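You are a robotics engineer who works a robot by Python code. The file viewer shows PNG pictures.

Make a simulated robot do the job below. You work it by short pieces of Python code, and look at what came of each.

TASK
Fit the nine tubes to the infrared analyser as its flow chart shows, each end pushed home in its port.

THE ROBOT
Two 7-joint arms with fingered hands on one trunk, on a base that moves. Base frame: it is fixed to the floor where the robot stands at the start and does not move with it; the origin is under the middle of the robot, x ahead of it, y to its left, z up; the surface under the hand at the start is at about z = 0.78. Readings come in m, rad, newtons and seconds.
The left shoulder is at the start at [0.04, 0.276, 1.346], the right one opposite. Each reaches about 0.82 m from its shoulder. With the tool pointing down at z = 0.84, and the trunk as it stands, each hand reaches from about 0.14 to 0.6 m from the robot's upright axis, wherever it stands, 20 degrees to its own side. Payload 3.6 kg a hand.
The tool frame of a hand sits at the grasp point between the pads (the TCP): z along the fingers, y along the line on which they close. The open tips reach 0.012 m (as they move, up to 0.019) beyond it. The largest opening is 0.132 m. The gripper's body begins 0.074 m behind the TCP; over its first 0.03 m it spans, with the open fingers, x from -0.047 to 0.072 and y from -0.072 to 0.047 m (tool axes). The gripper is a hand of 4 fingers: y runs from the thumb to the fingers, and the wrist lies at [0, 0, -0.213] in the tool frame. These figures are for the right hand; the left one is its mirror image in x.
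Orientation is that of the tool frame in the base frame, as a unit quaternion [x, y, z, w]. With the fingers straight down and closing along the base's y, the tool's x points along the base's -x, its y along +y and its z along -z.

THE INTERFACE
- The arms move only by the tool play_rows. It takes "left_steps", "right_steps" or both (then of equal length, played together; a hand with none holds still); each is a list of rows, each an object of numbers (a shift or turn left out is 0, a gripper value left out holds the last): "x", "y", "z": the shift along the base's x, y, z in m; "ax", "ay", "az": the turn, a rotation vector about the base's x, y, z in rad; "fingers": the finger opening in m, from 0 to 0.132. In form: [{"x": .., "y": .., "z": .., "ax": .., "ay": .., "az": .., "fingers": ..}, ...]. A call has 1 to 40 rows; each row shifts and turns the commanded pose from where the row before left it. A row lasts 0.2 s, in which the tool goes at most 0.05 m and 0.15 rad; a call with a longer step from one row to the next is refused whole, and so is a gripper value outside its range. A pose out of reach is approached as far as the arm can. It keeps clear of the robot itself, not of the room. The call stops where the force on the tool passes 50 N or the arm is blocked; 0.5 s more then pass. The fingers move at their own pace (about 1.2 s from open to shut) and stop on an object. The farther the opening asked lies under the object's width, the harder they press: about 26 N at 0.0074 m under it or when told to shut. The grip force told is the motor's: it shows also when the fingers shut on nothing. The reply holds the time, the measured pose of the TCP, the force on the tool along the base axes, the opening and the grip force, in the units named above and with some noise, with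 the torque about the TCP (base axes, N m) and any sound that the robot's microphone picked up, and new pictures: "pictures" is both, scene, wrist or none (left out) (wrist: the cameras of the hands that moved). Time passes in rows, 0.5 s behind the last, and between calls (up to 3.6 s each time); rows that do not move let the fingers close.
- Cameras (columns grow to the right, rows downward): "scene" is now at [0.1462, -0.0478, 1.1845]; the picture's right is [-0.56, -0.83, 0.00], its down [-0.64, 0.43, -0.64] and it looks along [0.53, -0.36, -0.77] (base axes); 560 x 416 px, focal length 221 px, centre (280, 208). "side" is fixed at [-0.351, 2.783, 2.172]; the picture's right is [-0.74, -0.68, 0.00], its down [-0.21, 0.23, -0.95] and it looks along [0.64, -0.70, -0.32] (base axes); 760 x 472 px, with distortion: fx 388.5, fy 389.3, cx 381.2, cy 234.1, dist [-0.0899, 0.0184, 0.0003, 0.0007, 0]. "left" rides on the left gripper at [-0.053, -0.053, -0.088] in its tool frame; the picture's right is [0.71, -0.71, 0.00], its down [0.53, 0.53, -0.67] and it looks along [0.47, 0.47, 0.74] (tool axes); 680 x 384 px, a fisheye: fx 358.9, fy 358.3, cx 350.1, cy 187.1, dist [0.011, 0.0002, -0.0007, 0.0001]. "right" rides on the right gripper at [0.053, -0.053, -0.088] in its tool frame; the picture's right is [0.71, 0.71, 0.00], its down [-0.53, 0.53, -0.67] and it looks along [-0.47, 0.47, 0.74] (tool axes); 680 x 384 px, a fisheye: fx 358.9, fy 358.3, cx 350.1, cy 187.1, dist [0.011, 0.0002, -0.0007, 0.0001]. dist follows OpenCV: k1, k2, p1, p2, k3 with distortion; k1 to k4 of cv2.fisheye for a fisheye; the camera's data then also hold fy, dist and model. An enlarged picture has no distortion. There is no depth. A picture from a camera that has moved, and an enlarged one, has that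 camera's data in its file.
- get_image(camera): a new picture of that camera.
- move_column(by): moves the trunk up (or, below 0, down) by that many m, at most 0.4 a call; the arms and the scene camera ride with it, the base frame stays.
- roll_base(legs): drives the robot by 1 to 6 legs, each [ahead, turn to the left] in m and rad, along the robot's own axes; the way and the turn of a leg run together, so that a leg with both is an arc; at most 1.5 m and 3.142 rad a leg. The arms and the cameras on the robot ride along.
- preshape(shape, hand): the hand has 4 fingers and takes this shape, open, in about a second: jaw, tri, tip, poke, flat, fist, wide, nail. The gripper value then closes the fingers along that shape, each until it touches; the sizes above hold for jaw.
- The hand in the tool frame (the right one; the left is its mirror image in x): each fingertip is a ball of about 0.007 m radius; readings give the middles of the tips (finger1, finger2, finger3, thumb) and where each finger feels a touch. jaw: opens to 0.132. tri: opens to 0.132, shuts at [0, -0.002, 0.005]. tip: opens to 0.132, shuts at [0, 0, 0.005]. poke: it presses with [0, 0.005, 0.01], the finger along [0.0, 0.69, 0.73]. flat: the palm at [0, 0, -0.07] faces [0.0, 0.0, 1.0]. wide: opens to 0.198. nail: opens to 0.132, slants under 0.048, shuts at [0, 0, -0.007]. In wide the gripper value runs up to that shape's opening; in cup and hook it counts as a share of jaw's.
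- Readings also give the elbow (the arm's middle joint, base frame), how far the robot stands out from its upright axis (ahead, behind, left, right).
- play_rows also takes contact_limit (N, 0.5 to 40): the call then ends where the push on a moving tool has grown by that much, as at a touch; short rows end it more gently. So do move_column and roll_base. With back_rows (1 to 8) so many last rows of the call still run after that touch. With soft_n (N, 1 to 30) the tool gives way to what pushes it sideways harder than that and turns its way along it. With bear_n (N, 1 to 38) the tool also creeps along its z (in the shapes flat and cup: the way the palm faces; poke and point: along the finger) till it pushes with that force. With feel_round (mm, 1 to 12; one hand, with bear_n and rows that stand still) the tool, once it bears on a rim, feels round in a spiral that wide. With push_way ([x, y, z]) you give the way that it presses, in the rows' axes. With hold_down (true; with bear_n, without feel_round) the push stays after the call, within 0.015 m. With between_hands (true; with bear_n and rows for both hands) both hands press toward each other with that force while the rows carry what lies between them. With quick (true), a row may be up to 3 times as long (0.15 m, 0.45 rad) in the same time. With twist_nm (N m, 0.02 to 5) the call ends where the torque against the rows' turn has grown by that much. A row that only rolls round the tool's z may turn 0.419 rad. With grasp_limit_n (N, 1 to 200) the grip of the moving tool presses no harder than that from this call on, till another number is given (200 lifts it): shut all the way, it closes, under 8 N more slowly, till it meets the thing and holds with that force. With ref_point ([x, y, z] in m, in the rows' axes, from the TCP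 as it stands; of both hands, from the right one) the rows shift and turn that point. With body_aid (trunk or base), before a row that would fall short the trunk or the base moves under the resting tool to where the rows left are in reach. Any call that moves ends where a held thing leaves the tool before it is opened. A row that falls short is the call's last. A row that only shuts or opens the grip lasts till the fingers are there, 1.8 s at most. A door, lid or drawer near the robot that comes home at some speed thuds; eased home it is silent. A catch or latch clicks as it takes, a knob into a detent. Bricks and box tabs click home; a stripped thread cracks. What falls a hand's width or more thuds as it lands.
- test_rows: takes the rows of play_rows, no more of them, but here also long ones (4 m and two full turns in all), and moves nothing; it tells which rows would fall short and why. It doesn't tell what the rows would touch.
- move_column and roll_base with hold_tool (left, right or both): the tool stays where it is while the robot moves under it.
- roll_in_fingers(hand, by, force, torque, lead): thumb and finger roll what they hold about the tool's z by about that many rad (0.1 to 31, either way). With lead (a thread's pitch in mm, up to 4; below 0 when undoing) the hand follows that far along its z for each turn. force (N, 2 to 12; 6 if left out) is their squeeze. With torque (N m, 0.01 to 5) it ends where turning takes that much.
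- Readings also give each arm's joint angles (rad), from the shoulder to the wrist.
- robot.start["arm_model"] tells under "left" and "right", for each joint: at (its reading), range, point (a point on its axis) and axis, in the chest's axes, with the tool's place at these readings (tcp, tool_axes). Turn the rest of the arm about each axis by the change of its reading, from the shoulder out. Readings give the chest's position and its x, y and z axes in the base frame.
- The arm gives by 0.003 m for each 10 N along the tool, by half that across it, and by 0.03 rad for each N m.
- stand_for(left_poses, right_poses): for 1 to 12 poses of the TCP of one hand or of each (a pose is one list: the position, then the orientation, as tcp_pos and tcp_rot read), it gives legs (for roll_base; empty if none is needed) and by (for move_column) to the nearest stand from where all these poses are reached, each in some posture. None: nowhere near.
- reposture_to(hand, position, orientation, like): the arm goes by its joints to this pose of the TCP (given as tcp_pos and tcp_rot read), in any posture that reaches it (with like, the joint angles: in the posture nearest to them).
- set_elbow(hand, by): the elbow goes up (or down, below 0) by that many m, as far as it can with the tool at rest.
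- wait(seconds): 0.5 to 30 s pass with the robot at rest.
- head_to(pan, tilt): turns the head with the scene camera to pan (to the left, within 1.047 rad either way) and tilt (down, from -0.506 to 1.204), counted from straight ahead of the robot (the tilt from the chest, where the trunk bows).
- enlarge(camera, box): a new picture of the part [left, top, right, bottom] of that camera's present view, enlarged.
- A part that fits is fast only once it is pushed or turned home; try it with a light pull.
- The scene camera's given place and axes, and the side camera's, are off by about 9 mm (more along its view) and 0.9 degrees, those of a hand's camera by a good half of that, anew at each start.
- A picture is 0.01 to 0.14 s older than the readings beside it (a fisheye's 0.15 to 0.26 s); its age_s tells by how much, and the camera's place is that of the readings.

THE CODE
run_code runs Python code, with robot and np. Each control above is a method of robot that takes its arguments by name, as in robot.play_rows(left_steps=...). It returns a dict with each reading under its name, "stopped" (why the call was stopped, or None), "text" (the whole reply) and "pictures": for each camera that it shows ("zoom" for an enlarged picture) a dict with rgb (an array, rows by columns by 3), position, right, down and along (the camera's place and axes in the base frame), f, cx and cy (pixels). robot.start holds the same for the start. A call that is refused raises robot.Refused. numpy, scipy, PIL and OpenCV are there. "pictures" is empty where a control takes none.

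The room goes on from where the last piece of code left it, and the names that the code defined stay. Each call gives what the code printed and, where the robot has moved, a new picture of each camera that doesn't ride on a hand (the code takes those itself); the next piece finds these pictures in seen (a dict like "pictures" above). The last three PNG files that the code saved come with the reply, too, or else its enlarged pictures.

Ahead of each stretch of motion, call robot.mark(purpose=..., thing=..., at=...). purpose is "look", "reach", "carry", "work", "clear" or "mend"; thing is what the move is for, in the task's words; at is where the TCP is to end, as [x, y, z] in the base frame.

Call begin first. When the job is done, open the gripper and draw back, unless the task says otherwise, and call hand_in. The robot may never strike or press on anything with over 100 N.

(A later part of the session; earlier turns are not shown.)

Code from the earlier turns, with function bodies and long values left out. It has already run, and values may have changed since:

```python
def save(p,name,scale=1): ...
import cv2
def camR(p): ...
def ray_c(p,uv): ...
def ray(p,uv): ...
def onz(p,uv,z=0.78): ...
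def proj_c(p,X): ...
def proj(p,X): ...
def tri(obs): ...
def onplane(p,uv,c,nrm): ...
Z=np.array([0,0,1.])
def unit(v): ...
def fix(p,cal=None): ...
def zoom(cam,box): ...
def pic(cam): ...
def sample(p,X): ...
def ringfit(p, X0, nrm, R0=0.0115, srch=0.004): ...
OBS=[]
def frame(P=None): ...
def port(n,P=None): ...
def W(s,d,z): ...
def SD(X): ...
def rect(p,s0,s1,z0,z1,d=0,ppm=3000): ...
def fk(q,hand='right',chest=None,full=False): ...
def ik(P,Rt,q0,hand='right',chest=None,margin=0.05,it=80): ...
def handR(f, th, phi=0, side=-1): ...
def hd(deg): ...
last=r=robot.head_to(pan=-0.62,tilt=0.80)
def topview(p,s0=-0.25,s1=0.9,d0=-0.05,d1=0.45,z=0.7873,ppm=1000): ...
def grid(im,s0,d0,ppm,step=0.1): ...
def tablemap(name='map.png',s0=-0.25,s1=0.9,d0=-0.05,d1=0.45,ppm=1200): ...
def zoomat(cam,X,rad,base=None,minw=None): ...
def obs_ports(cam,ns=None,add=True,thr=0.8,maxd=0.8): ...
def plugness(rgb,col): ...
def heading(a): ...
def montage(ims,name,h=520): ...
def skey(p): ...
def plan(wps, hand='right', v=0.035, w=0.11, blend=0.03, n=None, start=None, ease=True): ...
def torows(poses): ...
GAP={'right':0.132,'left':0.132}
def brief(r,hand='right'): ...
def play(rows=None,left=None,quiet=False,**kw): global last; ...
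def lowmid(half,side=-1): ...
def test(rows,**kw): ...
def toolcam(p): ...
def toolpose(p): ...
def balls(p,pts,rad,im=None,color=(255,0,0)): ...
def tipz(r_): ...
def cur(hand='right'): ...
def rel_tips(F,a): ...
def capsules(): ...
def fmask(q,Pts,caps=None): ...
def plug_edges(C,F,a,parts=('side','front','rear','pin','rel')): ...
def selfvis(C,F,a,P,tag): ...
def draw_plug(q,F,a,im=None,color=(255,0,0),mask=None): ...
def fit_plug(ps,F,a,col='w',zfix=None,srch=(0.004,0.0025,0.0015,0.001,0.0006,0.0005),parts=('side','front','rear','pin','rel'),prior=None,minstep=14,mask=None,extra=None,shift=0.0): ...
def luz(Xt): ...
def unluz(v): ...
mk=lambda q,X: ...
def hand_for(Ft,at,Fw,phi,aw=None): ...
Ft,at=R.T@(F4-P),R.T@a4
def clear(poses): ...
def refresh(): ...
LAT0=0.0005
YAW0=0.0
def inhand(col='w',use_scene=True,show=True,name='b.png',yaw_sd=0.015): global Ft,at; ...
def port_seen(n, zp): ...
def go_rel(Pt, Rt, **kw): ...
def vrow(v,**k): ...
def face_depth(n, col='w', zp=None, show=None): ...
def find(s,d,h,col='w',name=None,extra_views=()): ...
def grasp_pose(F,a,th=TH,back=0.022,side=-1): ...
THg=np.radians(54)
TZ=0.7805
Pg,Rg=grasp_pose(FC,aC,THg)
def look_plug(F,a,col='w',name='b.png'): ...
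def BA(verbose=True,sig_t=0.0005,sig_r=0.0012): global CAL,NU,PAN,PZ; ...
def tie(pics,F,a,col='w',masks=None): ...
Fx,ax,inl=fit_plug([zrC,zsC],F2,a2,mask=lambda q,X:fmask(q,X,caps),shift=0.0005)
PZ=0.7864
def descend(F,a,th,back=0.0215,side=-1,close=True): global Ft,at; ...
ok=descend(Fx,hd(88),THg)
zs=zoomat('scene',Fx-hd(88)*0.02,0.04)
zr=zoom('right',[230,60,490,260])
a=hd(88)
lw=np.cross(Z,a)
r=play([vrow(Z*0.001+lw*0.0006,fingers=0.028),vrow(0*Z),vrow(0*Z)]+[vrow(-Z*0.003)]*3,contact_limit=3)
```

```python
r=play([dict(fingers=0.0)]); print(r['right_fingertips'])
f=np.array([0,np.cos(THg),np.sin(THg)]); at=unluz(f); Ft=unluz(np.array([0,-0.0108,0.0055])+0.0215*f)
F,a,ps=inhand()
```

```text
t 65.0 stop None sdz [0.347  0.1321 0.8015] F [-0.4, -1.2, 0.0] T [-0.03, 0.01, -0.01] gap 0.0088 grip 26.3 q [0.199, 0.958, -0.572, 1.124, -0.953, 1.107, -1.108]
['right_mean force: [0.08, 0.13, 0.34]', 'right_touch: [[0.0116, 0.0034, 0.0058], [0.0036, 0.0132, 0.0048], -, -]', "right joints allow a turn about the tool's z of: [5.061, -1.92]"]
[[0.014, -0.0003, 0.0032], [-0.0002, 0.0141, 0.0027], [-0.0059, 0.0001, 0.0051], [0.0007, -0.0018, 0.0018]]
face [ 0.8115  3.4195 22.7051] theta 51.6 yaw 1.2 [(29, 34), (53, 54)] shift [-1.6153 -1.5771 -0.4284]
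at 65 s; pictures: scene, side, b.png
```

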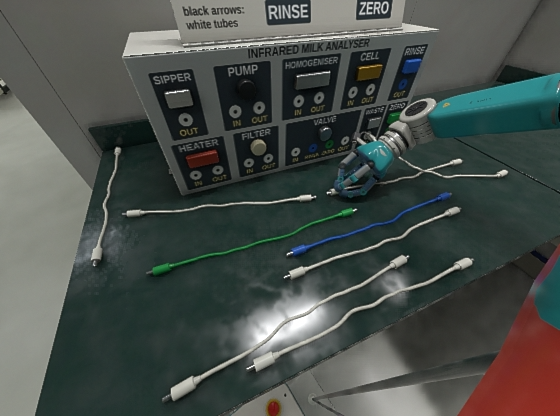

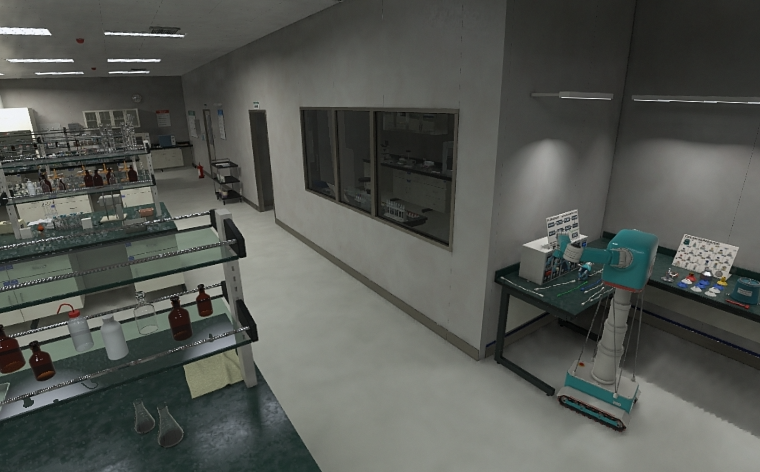

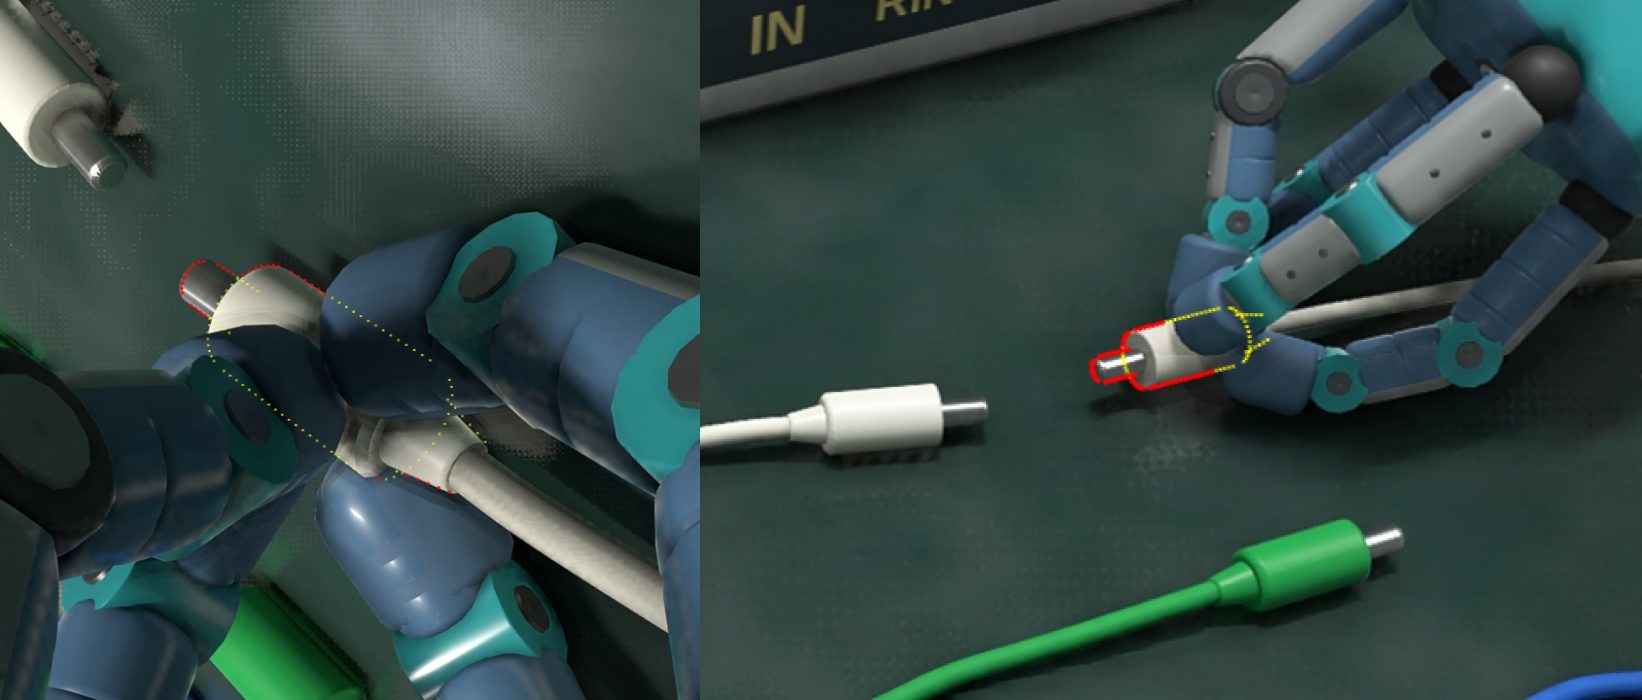

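```python
RING=0.01215
def port_seen(n,zp):
    q=fix(zp); uv,R_,inl,c_=ringfit(q,port(n),frame()[1],0.0122,0.003)
    ok=inl>0.45 and abs(R_-0.0122)<0.0004
    k=1+0.6*(RING/R_-1) if inl>0.75 else 1
    c2=q['position']+(c_-q['position'])*k
    print('ring',(SD(c2)-SD(port(n)))*1000,round(R_*1000,2),round(inl,2))
    if ok and inl>0.8: OBS.append((zp,n,uv,0.5))
    return c2 if ok else port(n)
def aim(n,col='w',use_scene=False):
    F,a,ps=inhand(col,use_scene=use_scene); c_=port_seen(n,ps[0])
    print('pin tip from port (s,d,z)',(SD(F+a*0.011)-SD(c_))*1000,'yaw %.1f pitch %.1f'%(heading(a),np.degrees(a[2]))); return c_
def carry(n,phi,via,stand=0.007,lift=0.035,thing='',go=True,v=0.035):
    N=frame()[1]; P,R=cur(); Pt,Rt=hand_for(Ft,at,port(n)-N*(0.011+stand),np.radians(phi))
    wps=[(P+Z*lift,None,None)] if lift else []
    for s,d,z,h,ph in via: wps.append(hand_for(Ft,at,W(s,d,z),np.radians(ph),hd(h))+(None,))
    wps+=[(Pt-N*0.03+Z*0.006,Rt,None),(Pt,Rt,None)]
    poses=plan(wps,blend=0.05,v=v); rows=torows(poses); t=test(rows[:40]); print(len(rows),clear(poses),t)
    if go and t.startswith('every'):
        robot.mark(purpose='carry',thing=thing,at=Pt.tolist())
        for i in range(0,len(rows),40):
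            r=play(rows[i:i+40])
            if r['stopped']: return False
        return True
    return False
N_=frame()[1]
if carry('valO',0,[(0.40,0.09,0.845,30,0)],thing='second white tube to VALVE OUT'): c_=aim('valO',use_scene=True)
```

```text
18 ('panel', (0.029, 'cam', 0), 'table', (0.007, 'kn0', 0)) every row is in reach
t 69.1 stop None sdz [0.4452 0.0383 0.8446] F [0.0, 0.8, 0.1] T [0.02, -0.01, 0.01] gap 0.0083 grip 25.7 q [0.353, 1.302, -1.133, 1.73, -0.216, -0.663, -0.469]
['right_touch: [[0.0107, 0.0029, 0.0056], [0.0032, 0.0131, 0.0057], -, -]', "right joints allow a turn about the tool's z of: [6.109, -3.491]"]
face [ 1.5325  4.5218 22.0495] theta 48.5 yaw 2.9 [(25, 30), (29, 29)] shift [-0.2076 -0.0643  0.0767]
ring [-0.1118  0.1529  0.1573] 12.18 0.92
pin tip from port (s,d,z) [-0.4208  6.925   2.7319] yaw 1.8 pitch 2.8
at 71 s; pictures: scene, side, b.png
```

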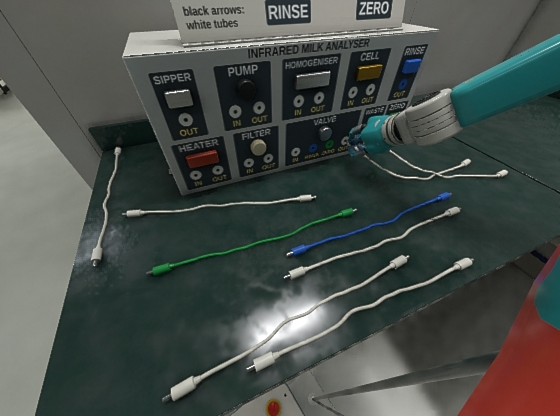

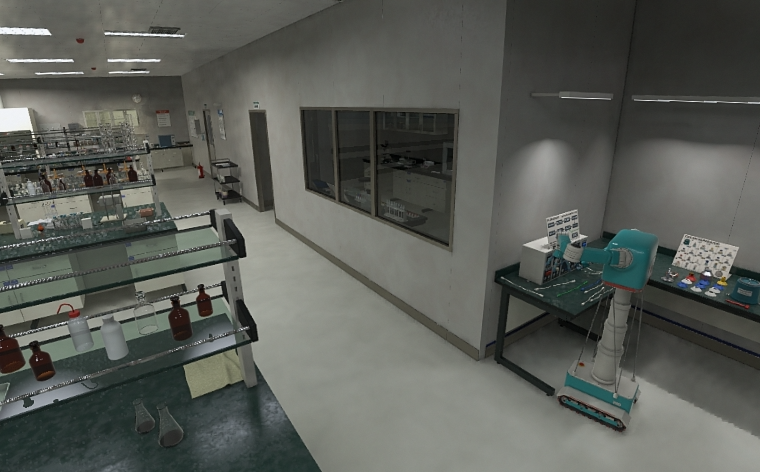

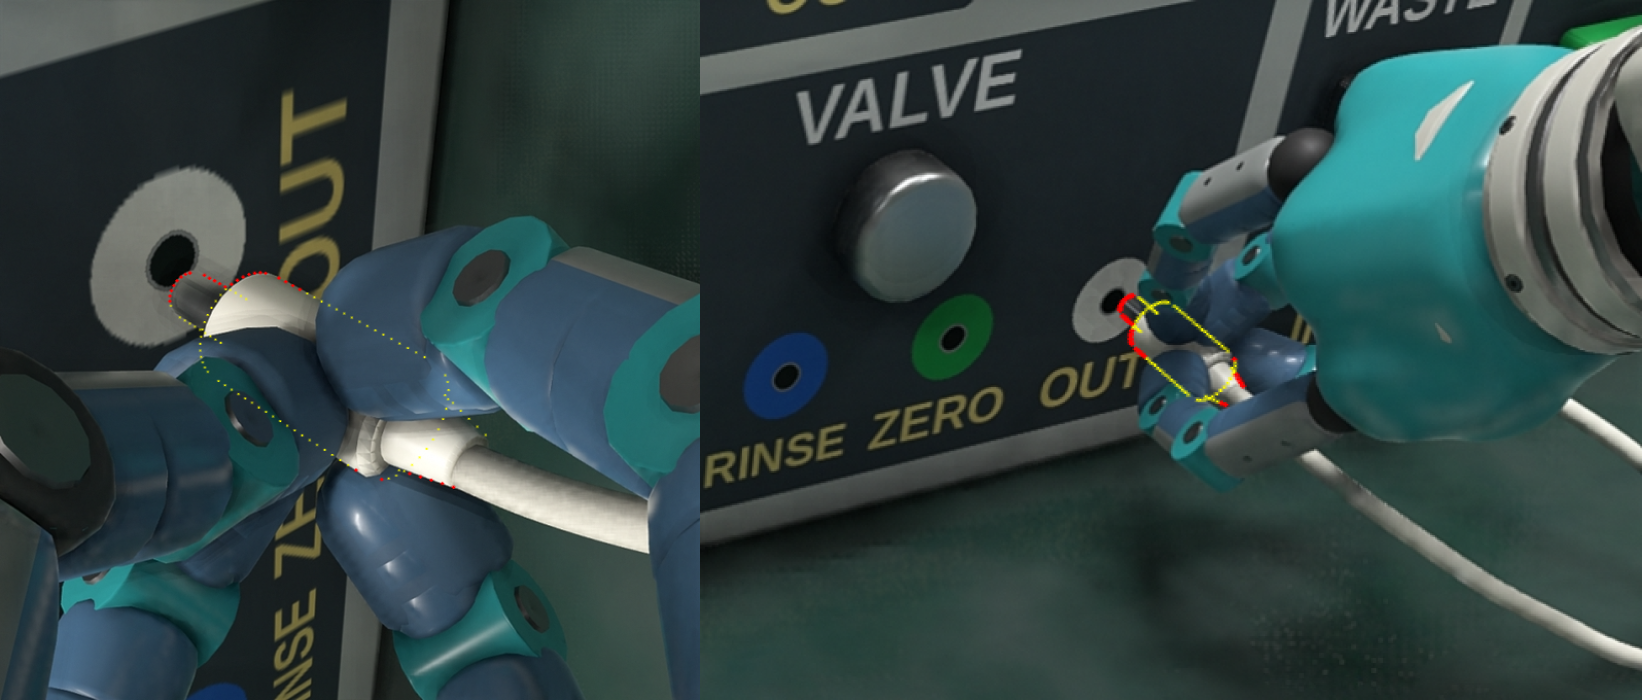

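```python
def insert(n,c_,phi,thing='',over=0.003,limit=9):
    N=frame()[1]; P,R=last['campose']; F=P+R@Ft; d0=(c_-F)@N-0.011
    Pt,Rt=hand_for(Ft,at,c_-N*(0.011+min(0.003,d0)),np.radians(phi))
    rows=torows(plan([(Pt,Rt,None)],start=(P,R),v=0.003,w=0.04,ease=False))
    L=min(0.003,d0)+0.011+over; rows+=[vrow(N*0.0012)]+[vrow(N*(L-0.0012)/6)]*6
    robot.mark(purpose='work',thing=thing,at=(Pt+N*0.014).tolist())
    r=play(rows,contact_limit=limit); P2,R2_=cur()
    print('face from port (s,d,z)',(SD(P2+R2_@Ft)-SD(c_))*1000,'push %.1f'%-(np.array(r['right_ft_force'])@N))
    save(zoom('right',[280,80,480,230]),'a.png')
    return 'snap' in r['text']
print(insert('valO',c_,0,'second white tube end into VALVE OUT'))
```

```text
t 73.8 stop None sdz [0.4442 0.0202 0.8414] F [-4.3, -1.1, 0.5] T [-0.01, 0.0, 0.0] gap 0.0083 grip 26.3 q [0.445, 1.283, -1.178, 1.67, -0.054, -0.644, -0.553]
['right_touch: [[0.012, 0.0027, 0.0061], [0.0029, 0.0139, 0.006], -, -]', "right joints allow a turn about the tool's z of: [6.109, -3.491]", 'heard: snap']
face from port (s,d,z) [-0.8477  0.1102 -1.5393] push 4.0
True
at 74 s; pictures: scene, side, a.png
```

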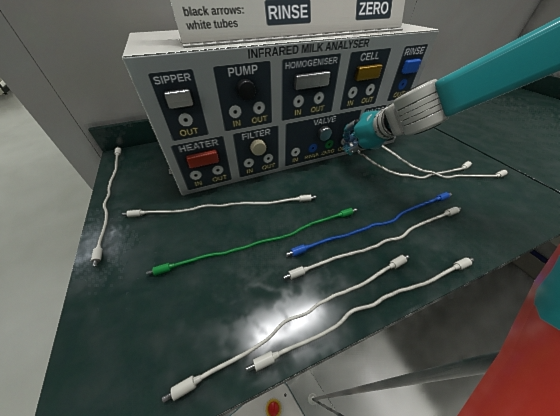

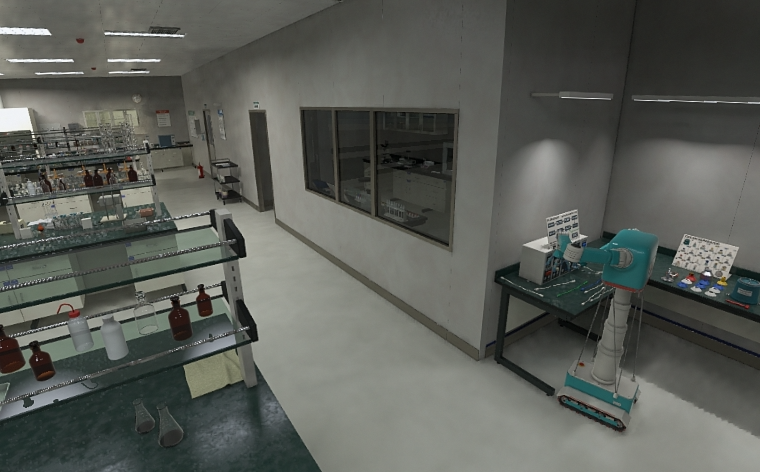

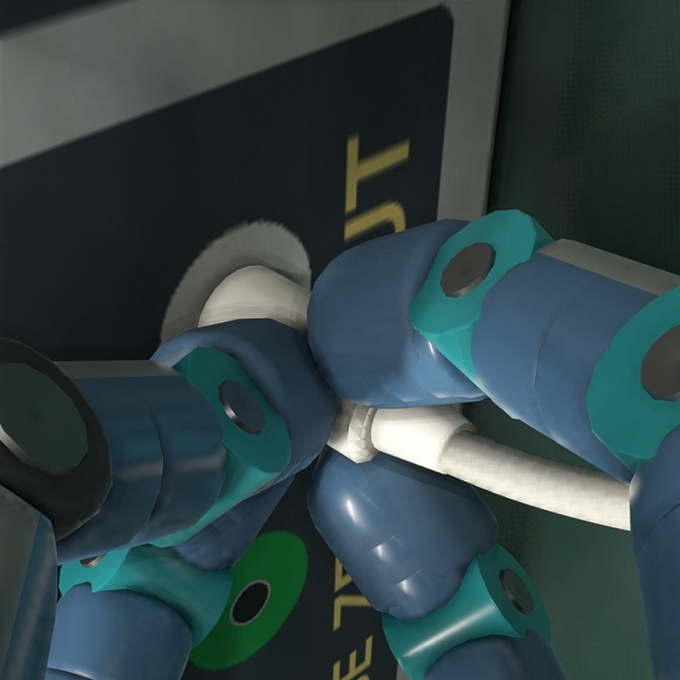

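```python
tablemap()
FG,aG=find(0.34,0.197,-90,'g',name='a.png')
```

```text
plug at [0.3392 0.1971 0.7864] heading -92.1 [(83, 91)]
at 74 s; pictures: map.png, a.png
```

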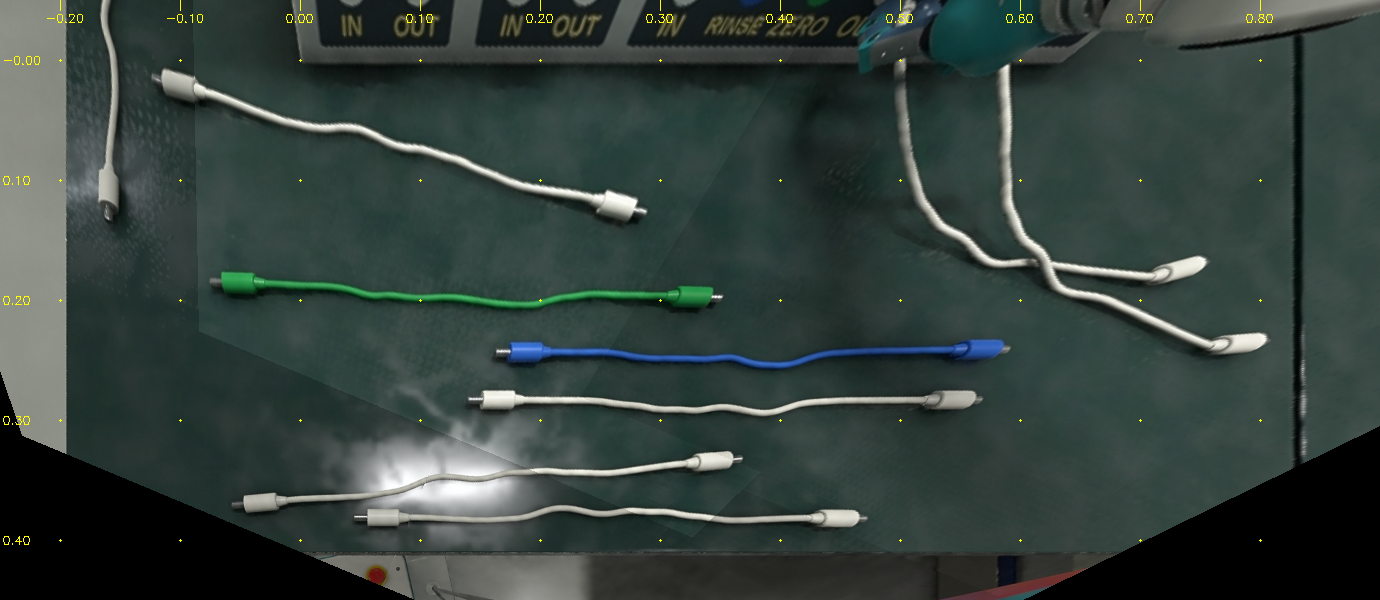

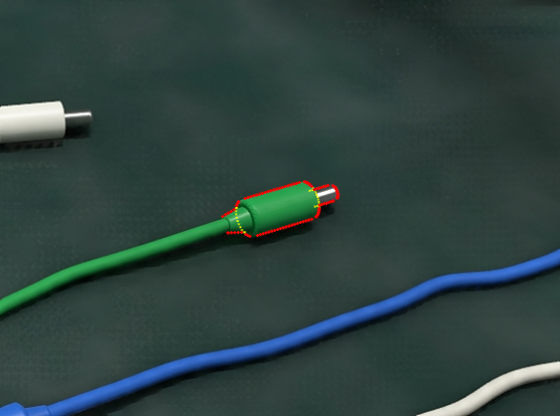

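```python
def release_rows():
    N=frame()[1]; P,R=cur(); v=R@unluz([0,1,0]); v=unit(v-(v@N)*N)
    rel=[vrow(-N*0.002,fingers=0.021),vrow(-N*0.004),vrow(-N*0.005+v*0.001,fingers=0.029),vrow(-N*0.007+v*0.006)]
    return rel,P+sum(np.array([x['x'],x['y'],x['z']]) for x in rel),R,v
def hover_pose(F,a,th):
    Pg,Rg=grasp_pose(F,a,th,0.0215); Pg[2]=TZ+0.0218; return Pg-Rg[:,2]*0.02+Z*0.008,Rg
def release_to(F,a,th,via=None,thing='',done='',go=True,v=0.04,w=0.125,out=0.02,up=0.035):
    N=frame()[1]; rel,P1,R,vup=release_rows(); Ph,Rg=hover_pose(F,a,th); g0=GAP['right']; GAP['right']=0.029
    wps=[(P1-N*out+vup*up,None,None)]+list(via or [])+[(Ph+Z*0.03-Rg[:,2]*0.01,Rg,None),(Ph,Rg,None)]
    poses=plan(wps,start=(P1,R),v=v,w=w,blend=0.05); GAP['right']=g0
    rows=rel+torows(poses); t=test(rows[:40]); print(len(rows),clear(poses),t)
    if not(go and t.startswith('every')): return False
    robot.mark(purpose='clear',thing=done,at=P1.tolist())
    r=play(rel,grasp_limit_n=5)
    if r['stopped']: return False
    robot.mark(purpose='reach',thing=thing,at=Ph.tolist())
    rows=torows(plan(wps,v=v,w=w,blend=0.05))
    for i in range(0,len(rows),40):
        r=play(rows[i:i+40],grasp_limit_n=200)
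        if r['stopped']: return False
    print(r['right_fingertips']); return True
def look_plug(F,a,col='w'):
    zr=zoomat('right',F-a*0.013,0.03); last['campose']=toolpose(zr); caps=capsules(); mk=lambda q,X:fmask(q,X,caps)
    F2,a2,inl=fit_plug([zr],F,a,col=col,mask=mk,prior=(0.002,0.03),extra=lambda F_,a_:[(F_[2]-PZ)/0.0004,a_[2]/0.02])
    print('hand cam: diff',(SD(F2)-SD(F))*1000,'heading %.1f (was %.1f)'%(heading(a2),heading(a)),inl)
    look_plug.im=draw_plug(fix(zr),F2,a2,mask=mk); save(look_plug.im,'b.png')
    return (F2+F)/2,unit(unit([a2[0],a2[1],0])+a)
THr=np.radians(50)
ok=release_to(FG,aG,THr,thing='green tube, first end',done='second white tube end in VALVE OUT')
if ok: F2,a2=look_plug(FG,aG,'g')
```

```text
20 ('panel', (0.032, 'kn2', 0), 'table', (0.031, 'kn0', 16)) every row is in reach
t 75.1 stop None sdz [0.4445 0.0362 0.8488] F [-0.2, -0.1, -0.1] T [-0.02, 0.02, -0.02] gap 0.03 grip 0.0 q [0.407, 1.323, -1.162, 1.751, -0.082, -0.679, -0.527]
["right joints allow a turn about the tool's z of: [6.109, -3.491]"]
t 78.9 stop None sdz [0.3062 0.1952 0.8255] F [1.0, 0.1, -0.4] T [-0.01, 0.03, 0.0] gap 0.0293 grip 0.1 q [0.969, 0.632, -1.665, 1.559, 1.052, -1.878, 0.782]
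["right joints allow a turn about the tool's z of: [2.269, -3.84]"]
[[0.0213, 0.0001, 0.0045], [0.0002, 0.0212, 0.005], [-0.0204, 0.0, 0.0048], [-0.0001, -0.0213, 0.0048]]
hand cam: diff [-4.2264  2.0324 -0.6051] heading -93.1 (was -92.1) [(46, 48)]
at 79 s; pictures: scene, side, b.png
```

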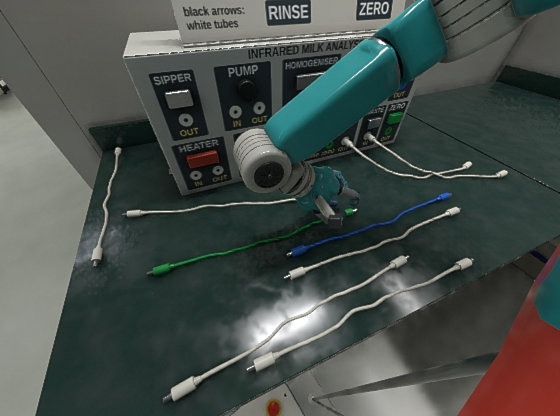

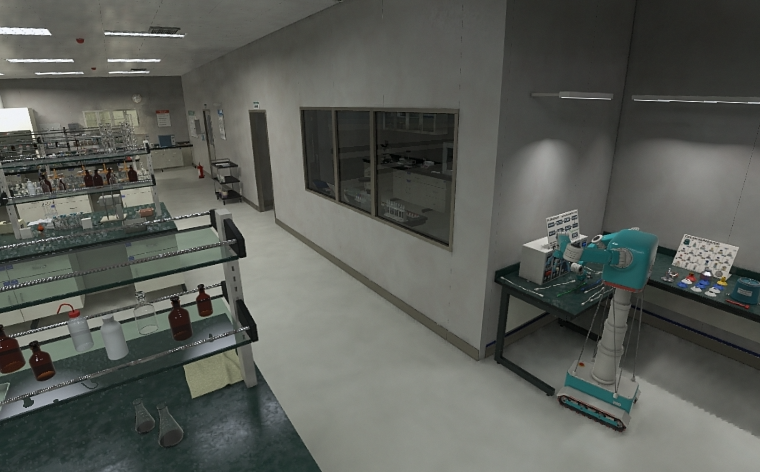

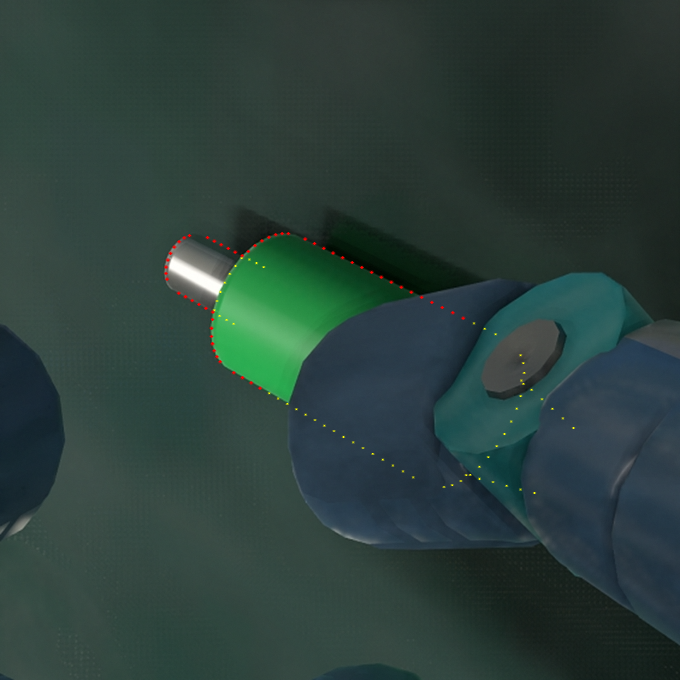

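```python
def touch(F,a,th,col='w',back=0.0215):
    Pg,Rg=grasp_pose(F,a,th,back); Pg[2]=TZ+0.0212
    rows=torows(plan([(Pg+Z*0.004,Rg,None),(Pg-Z*0.005,Rg,None)],v=0.0055,blend=0.002,ease=False))
    r=play(rows,contact_limit=3)
    return check_touch(F,a,col)
def check_touch(F,a,col):
    zr=zoom('right',[260,70,480,240]); P,R=last['campose']=toolpose(zr); caps=capsules(); mk=lambda q,X:fmask(q,X,caps)
    tl=[t for t in last.get('right_touch',[]) if isinstance(t,(list,np.ndarray))] if not isinstance(last.get('right_touch'),str) else []
    F2,a2,inl=fit_plug([zr],F,a,col=col,mask=mk,prior=(0.004,0.05),extra=lambda F_,a_:[(F_[2]-(P[2]-0.015))/0.0008,a_[2]/0.02])
    a2=unit([a2[0],a2[1],0]); pinch=P+R@unluz([0,-0.0108,0.0055]); e=(F2-pinch)@np.c_[a2,np.cross(Z,a2),Z]*1000
    print('face from pinch (along,left,up)',e,'yaw %.1f'%(heading(a2)-heading(R[:,2])),inl,'tcp z %.4f'%P[2])
    save(draw_plug(fix(zr),F2,a2,mask=mk),'b.png'); return F2,a2,e
def close(F,a,col='w',scene=False):
    global Ft,at,YAW0
    P,R=last['campose']; at=R.T@a; Ft=R.T@(F+Z*0.004-P); v=luz(Ft); v[0]=0.0008; Ft=unluz(v)
    r=play([dict(fingers=0.0)]); print(r['right_fingertips'])
    YAW0=0.5*luz(at)[0]+0.01
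    return inhand(col,use_scene=scene)
robot.mark(purpose='reach',thing='green tube, first end',at=grasp_pose(F2,a2,THr)[0].tolist())
F3,a3,e=touch(F2,a2,THr,'g')
```

```text
t 80.7 stop stopped in row 6 (right hand): the force on the tool changed by as much as was asked; the commanded pose now lies on the row's line, as far along as the tool got sdz [0.3186 0.1965 0.8022] F [0.1, -0.6, 0.6] T [0.0, 0.0, 0.0] gap 0.0294 grip 0.0 q [0.965, 0.618, -1.733, 1.499, 1.063, -1.799, 0.775]
['right_touch: [-, [0.0041, 0.0253, 0.0091], -, -]', "right joints allow a turn about the tool's z of: [2.269, -3.84]", "stopped in row 6 (right hand): the force on the tool changed by as much as was asked; the commanded pose now lies on the row's line, as far along as the tool got"]
face from pinch (along,left,up) [21.1126 -0.3051 -2.6431] yaw 0.8 [(58, 62)] tcp z 0.8026
at 81 s; pictures: scene, side, b.png
```

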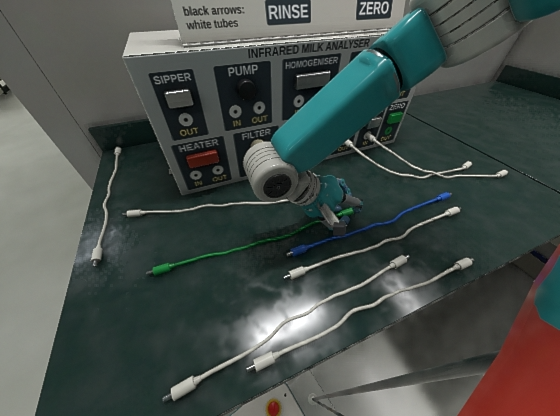

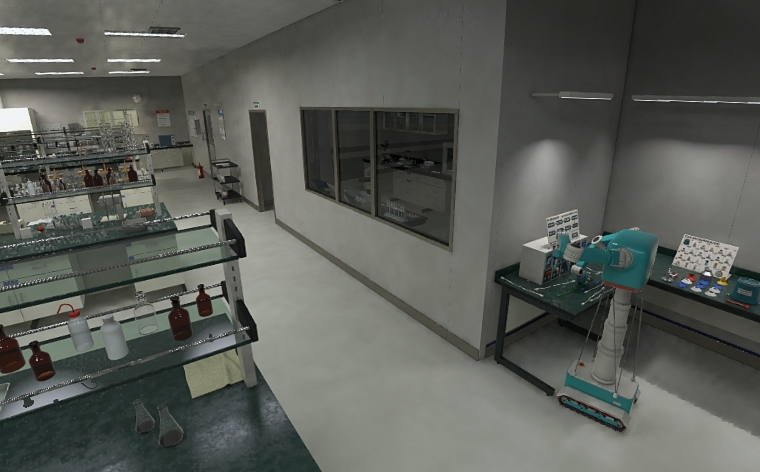

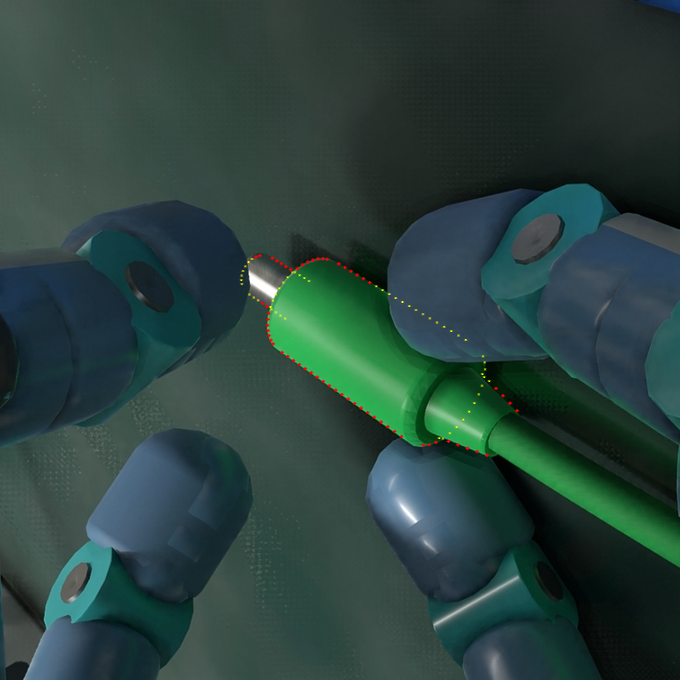

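```python
F,a,ps=close(F3,a3,'g'); im0=inhand.ims[0]
if 0.006<last['right_finger_gap']<0.012:
    if carry('zeroO',-25,[(0.50,0.20,0.85,-80,0),(0.60,0.16,0.85,-30,-15)],thing='green tube to ZERO OUT'):
        c_=aim('zeroO','g'); montage([im0,inhand.ims[0]],'b.png',650)
```

```text
t 82.9 stop None sdz [0.3187 0.1964 0.8019] F [-0.6, 1.1, 0.9] T [0.01, -0.01, 0.0] gap 0.0075 grip 25.7 q [0.965, 0.618, -1.733, 1.497, 1.063, -1.799, 0.775]
['right_mean force: [-0.17, -0.14, 0.37]', 'right_touch: [[0.0126, 0.0029, 0.0055], [0.002, 0.0113, 0.0062], -, -]', "right joints allow a turn about the tool's z of: [2.269, -3.84]"]
[[0.015, 0.0005, 0.0025], [-0.0006, 0.0128, 0.0042], [-0.006, -0.0002, 0.0056], [0.0001, -0.002, 0.0013]]
face [-0.038   2.3935 24.4524] theta 53.1 yaw -0.8 [(32, 38)] shift [0. 0. 0.]
22 ('panel', (0.038, 'kn3', 22), 'table', (0.01, 'kn0', 0)) every row is in reach
t 87.8 stop None sdz [0.5902 0.0384 0.8444] F [0.9, -0.5, 0.2] T [-0.01, -0.03, -0.02] gap 0.0076 grip 25.7 q [0.944, 1.351, -2.14, 1.51, -0.452, -0.796, -0.056]
['right_touch: [[0.013, 0.0032, 0.0059], [0.0031, 0.011, 0.0064], -, -]', "right joints allow a turn about the tool's z of: [6.283, -3.142]"]
face [-0.3966  2.7644 23.7065] theta 49.7 yaw -2.3 [(37, 38)] shift [0. 0. 0.]
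ring [-0.8645  0.1003 -0.3639] 12.17 0.92
pin tip from port (s,d,z) [1.1403 7.2231 2.9903] yaw -0.2 pitch 3.8
at 88 s; pictures: scene, side, b.png
```

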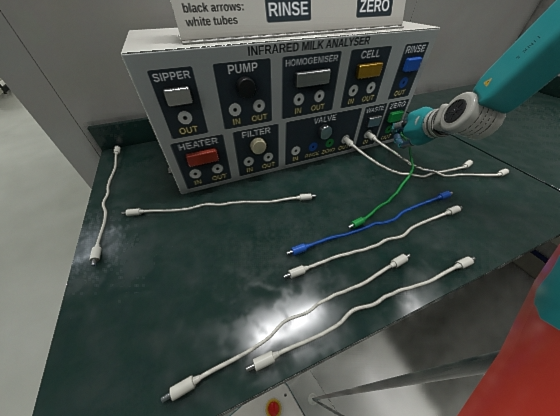

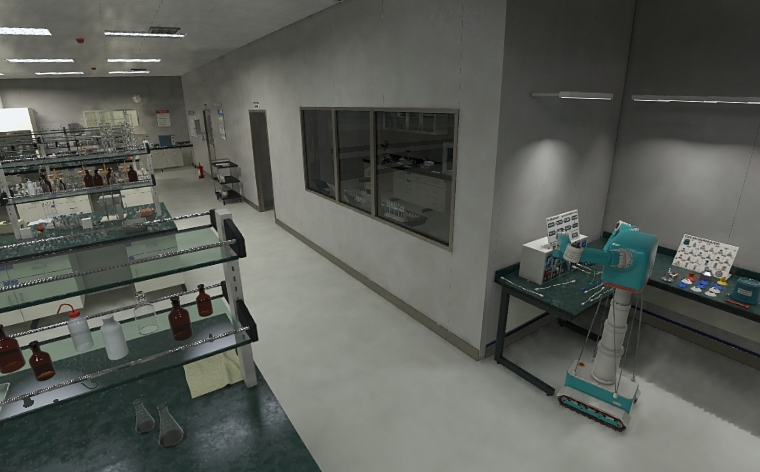

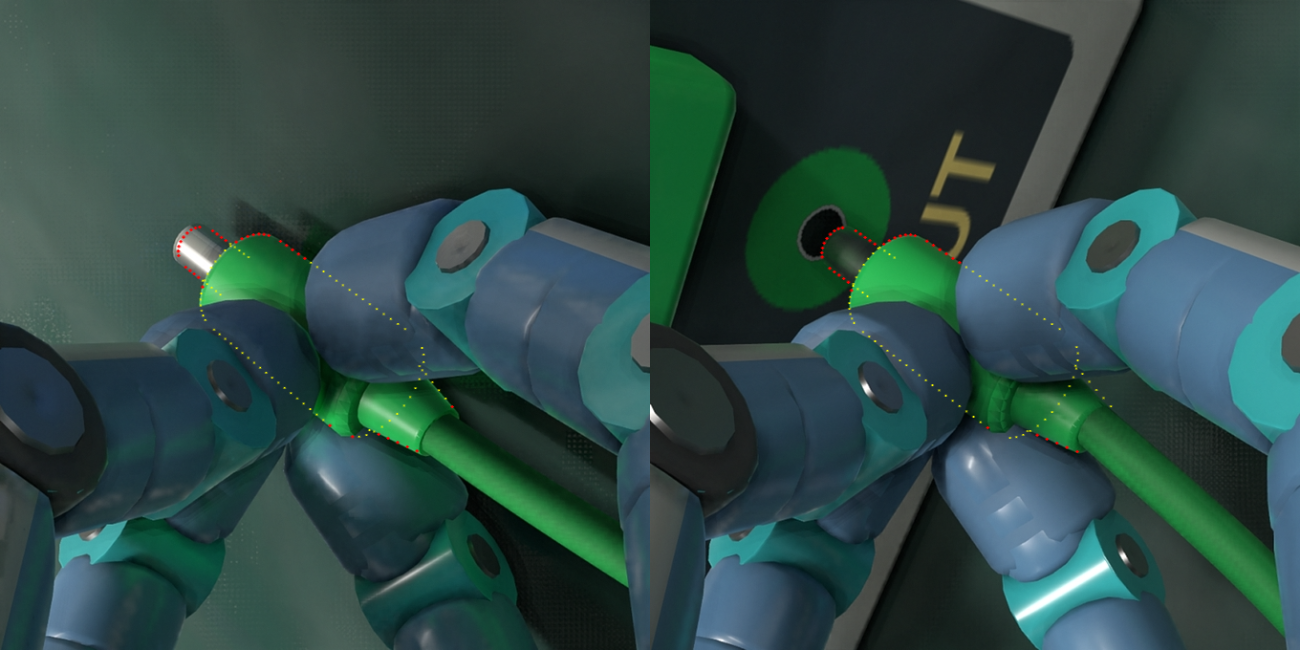

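```python
def set_lat():
    global LAT0
    t=np.array(last['right_fingertips']); LAT0=(luz(t[0])[0]+luz(t[1])[0])/2+0.0006
set_lat(); print(LAT0)
c_=aim('zeroO','g',use_scene=True)
```

```text
0.00021109127034739915
face [-0.0843  2.5793 23.9963] theta 51.9 yaw -0.1 [(28, 38), (12, 12)] shift [ 0.6704 -0.7251  2.0686]
ring [-0.8918  0.0818 -0.3802] 12.17 0.9
pin tip from port (s,d,z) [0.8004 7.1026 2.0232] yaw 1.0 pitch 0.9
at 88 s; pictures: b.png
```

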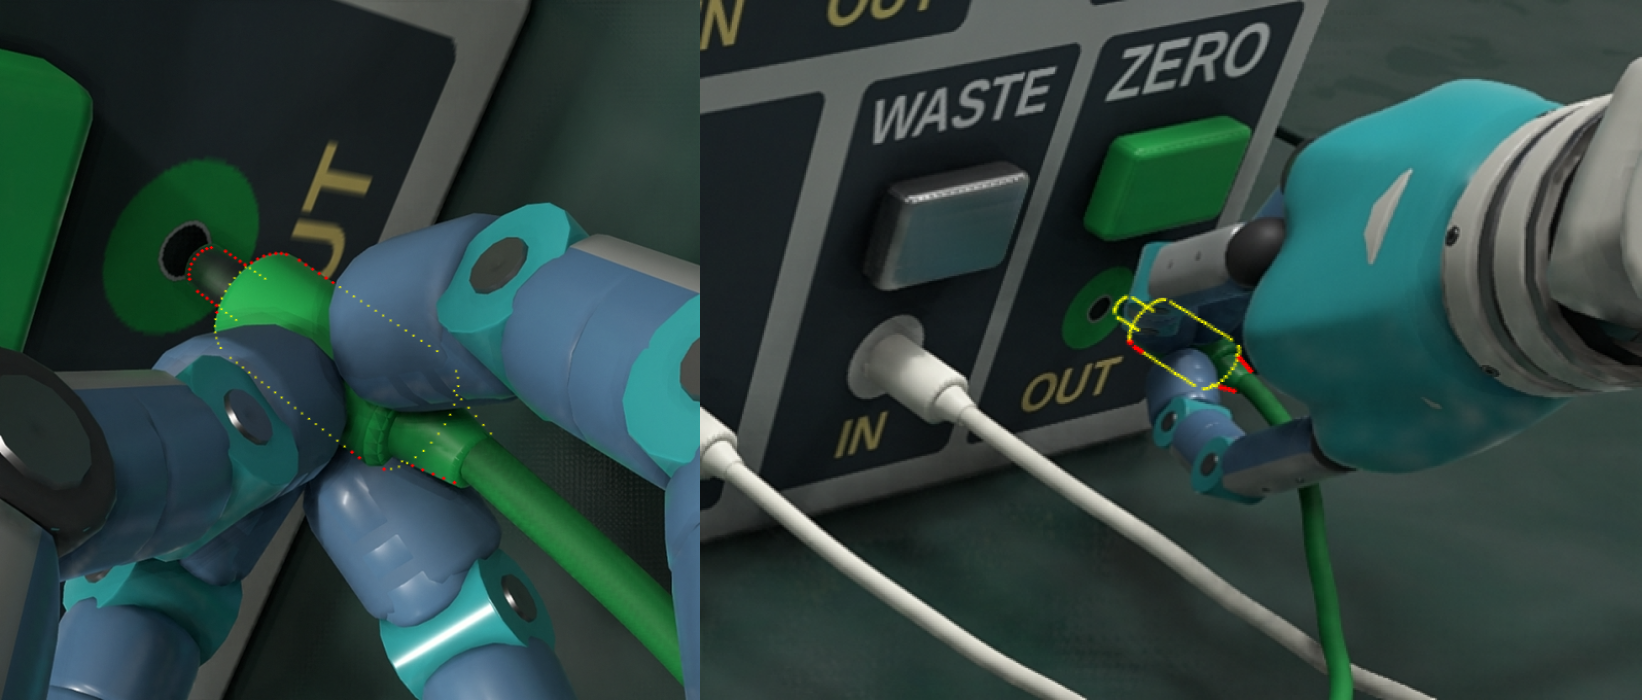

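```python
c_=aim('zeroO','g')
print(insert('zeroO',c_,-25,'green tube end into ZERO OUT'))
tablemap()
```

```text
face [-0.5783  2.7563 23.416 ] theta 49.8 yaw -2.2 [(39, 39)] shift [0. 0. 0.]
ring [-0.911   0.0549 -0.4044] 12.16 0.92
pin tip from port (s,d,z) [1.2722 7.5026 3.2421] yaw -0.1 pitch 3.7
t 90.1 stop None sdz [0.5883 0.0188 0.8419] F [-3.3, 4.2, -0.4] T [0.05, 0.0, -0.03] gap 0.0075 grip 25.9 q [0.997, 1.325, -2.152, 1.447, -0.353, -0.672, -0.133]
['right_touch: [[0.0126, 0.0036, 0.0054], [0.0028, 0.0111, 0.0081], -, -]', "right joints allow a turn about the tool's z of: [6.283, -3.142]", 'heard: snap']
face from port (s,d,z) [-0.8966 -0.7766 -1.1055] push 4.1
True
at 90 s; pictures: scene, side, b.png, a.png, map.png
```

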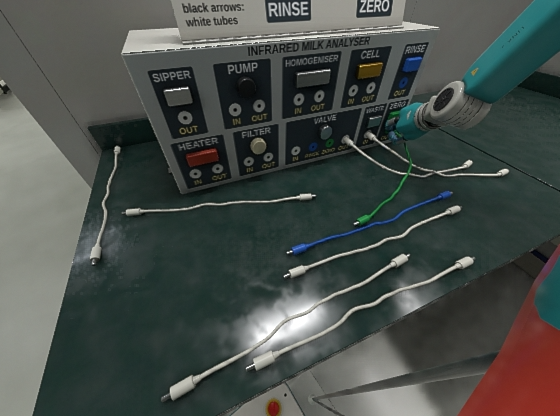

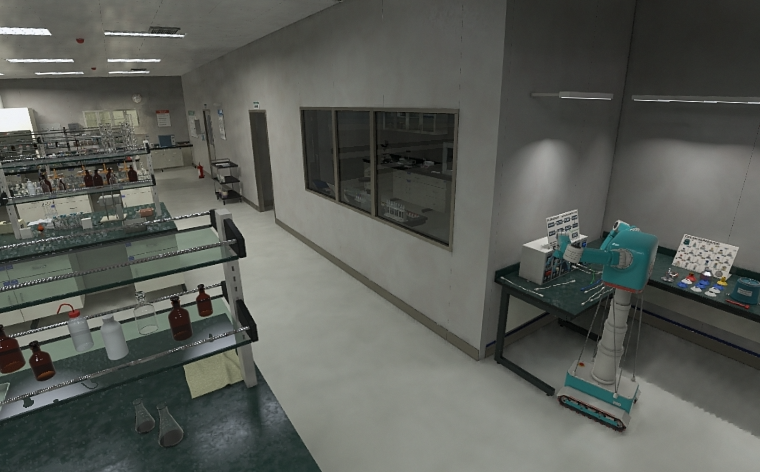

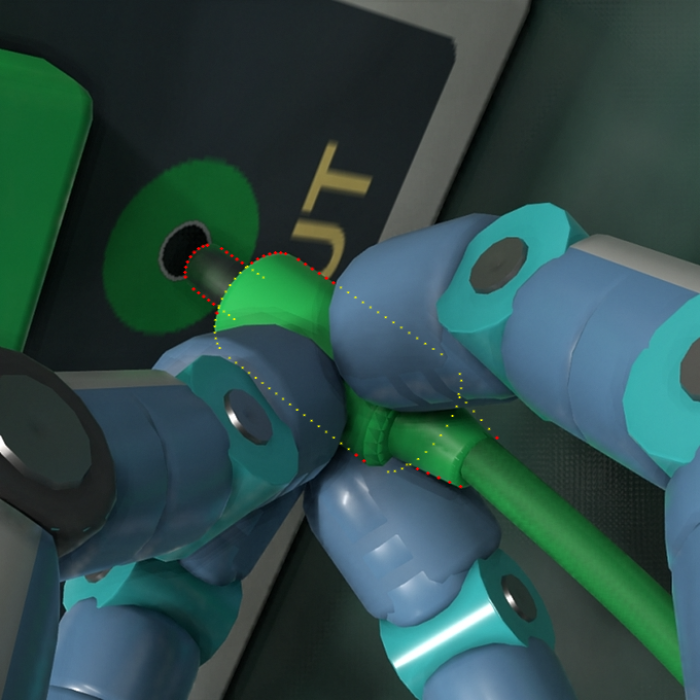

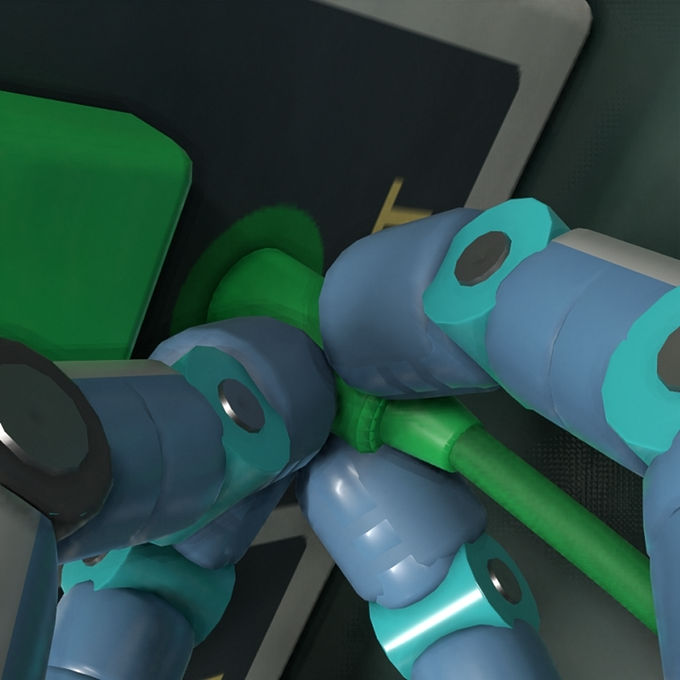

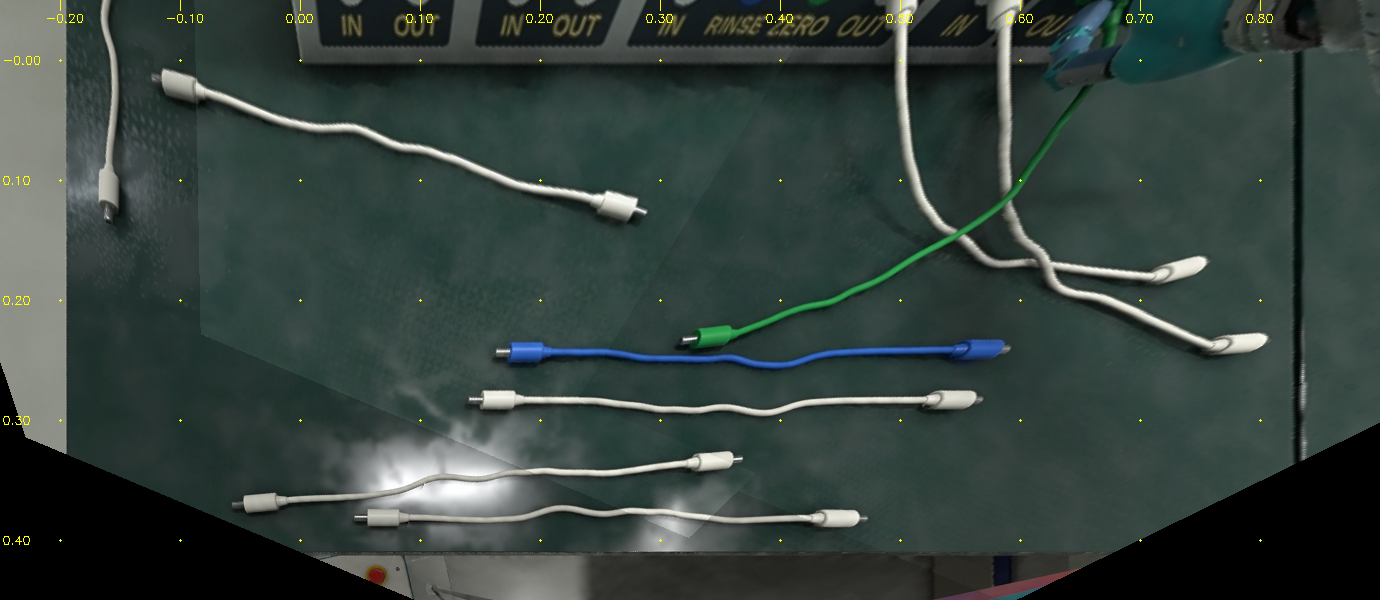

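```python
FG,aG=find(0.33,0.232,100,'g')
def closeup(s,d,rad=0.09,name='c.png',hand=None,z=0.784):
    zp=zoomat('scene',W(s,d,z),rad*1.2); ppm=4000
    im=grid(topview(zp,s-rad,s+rad,d-rad*0.7,d+rad*0.7,z=z,ppm=ppm),s-rad,d-rad*0.7,ppm,0.02)
    for (P,R) in hand or []:
        for dv in[(1,0,0),(0,1,0)]:
            for r_,zz,rr in[(0.0235,0.004,0.0075),(0.033,-0.008,0.008),(0.047,-0.035,0.009)]:
                X=SD(P+R@(np.array(dv)*r_+Z*zz)); cv2.circle(im,(int((X[0]-s+rad)*ppm),int((X[1]-d+rad*0.7)*ppm)),int(rr*ppm),(255,0,0),1)
    save(im,name); return im
Pg,Rg=grasp_pose(FG,aG,THr,0.0215)
closeup(0.39,0.225,0.11,hand=[(Pg,Rg)]);
```

```text
plug at [0.3293 0.2318 0.7864] heading 97.5 [(72, 86)]
at 90 s; pictures: c.png
```

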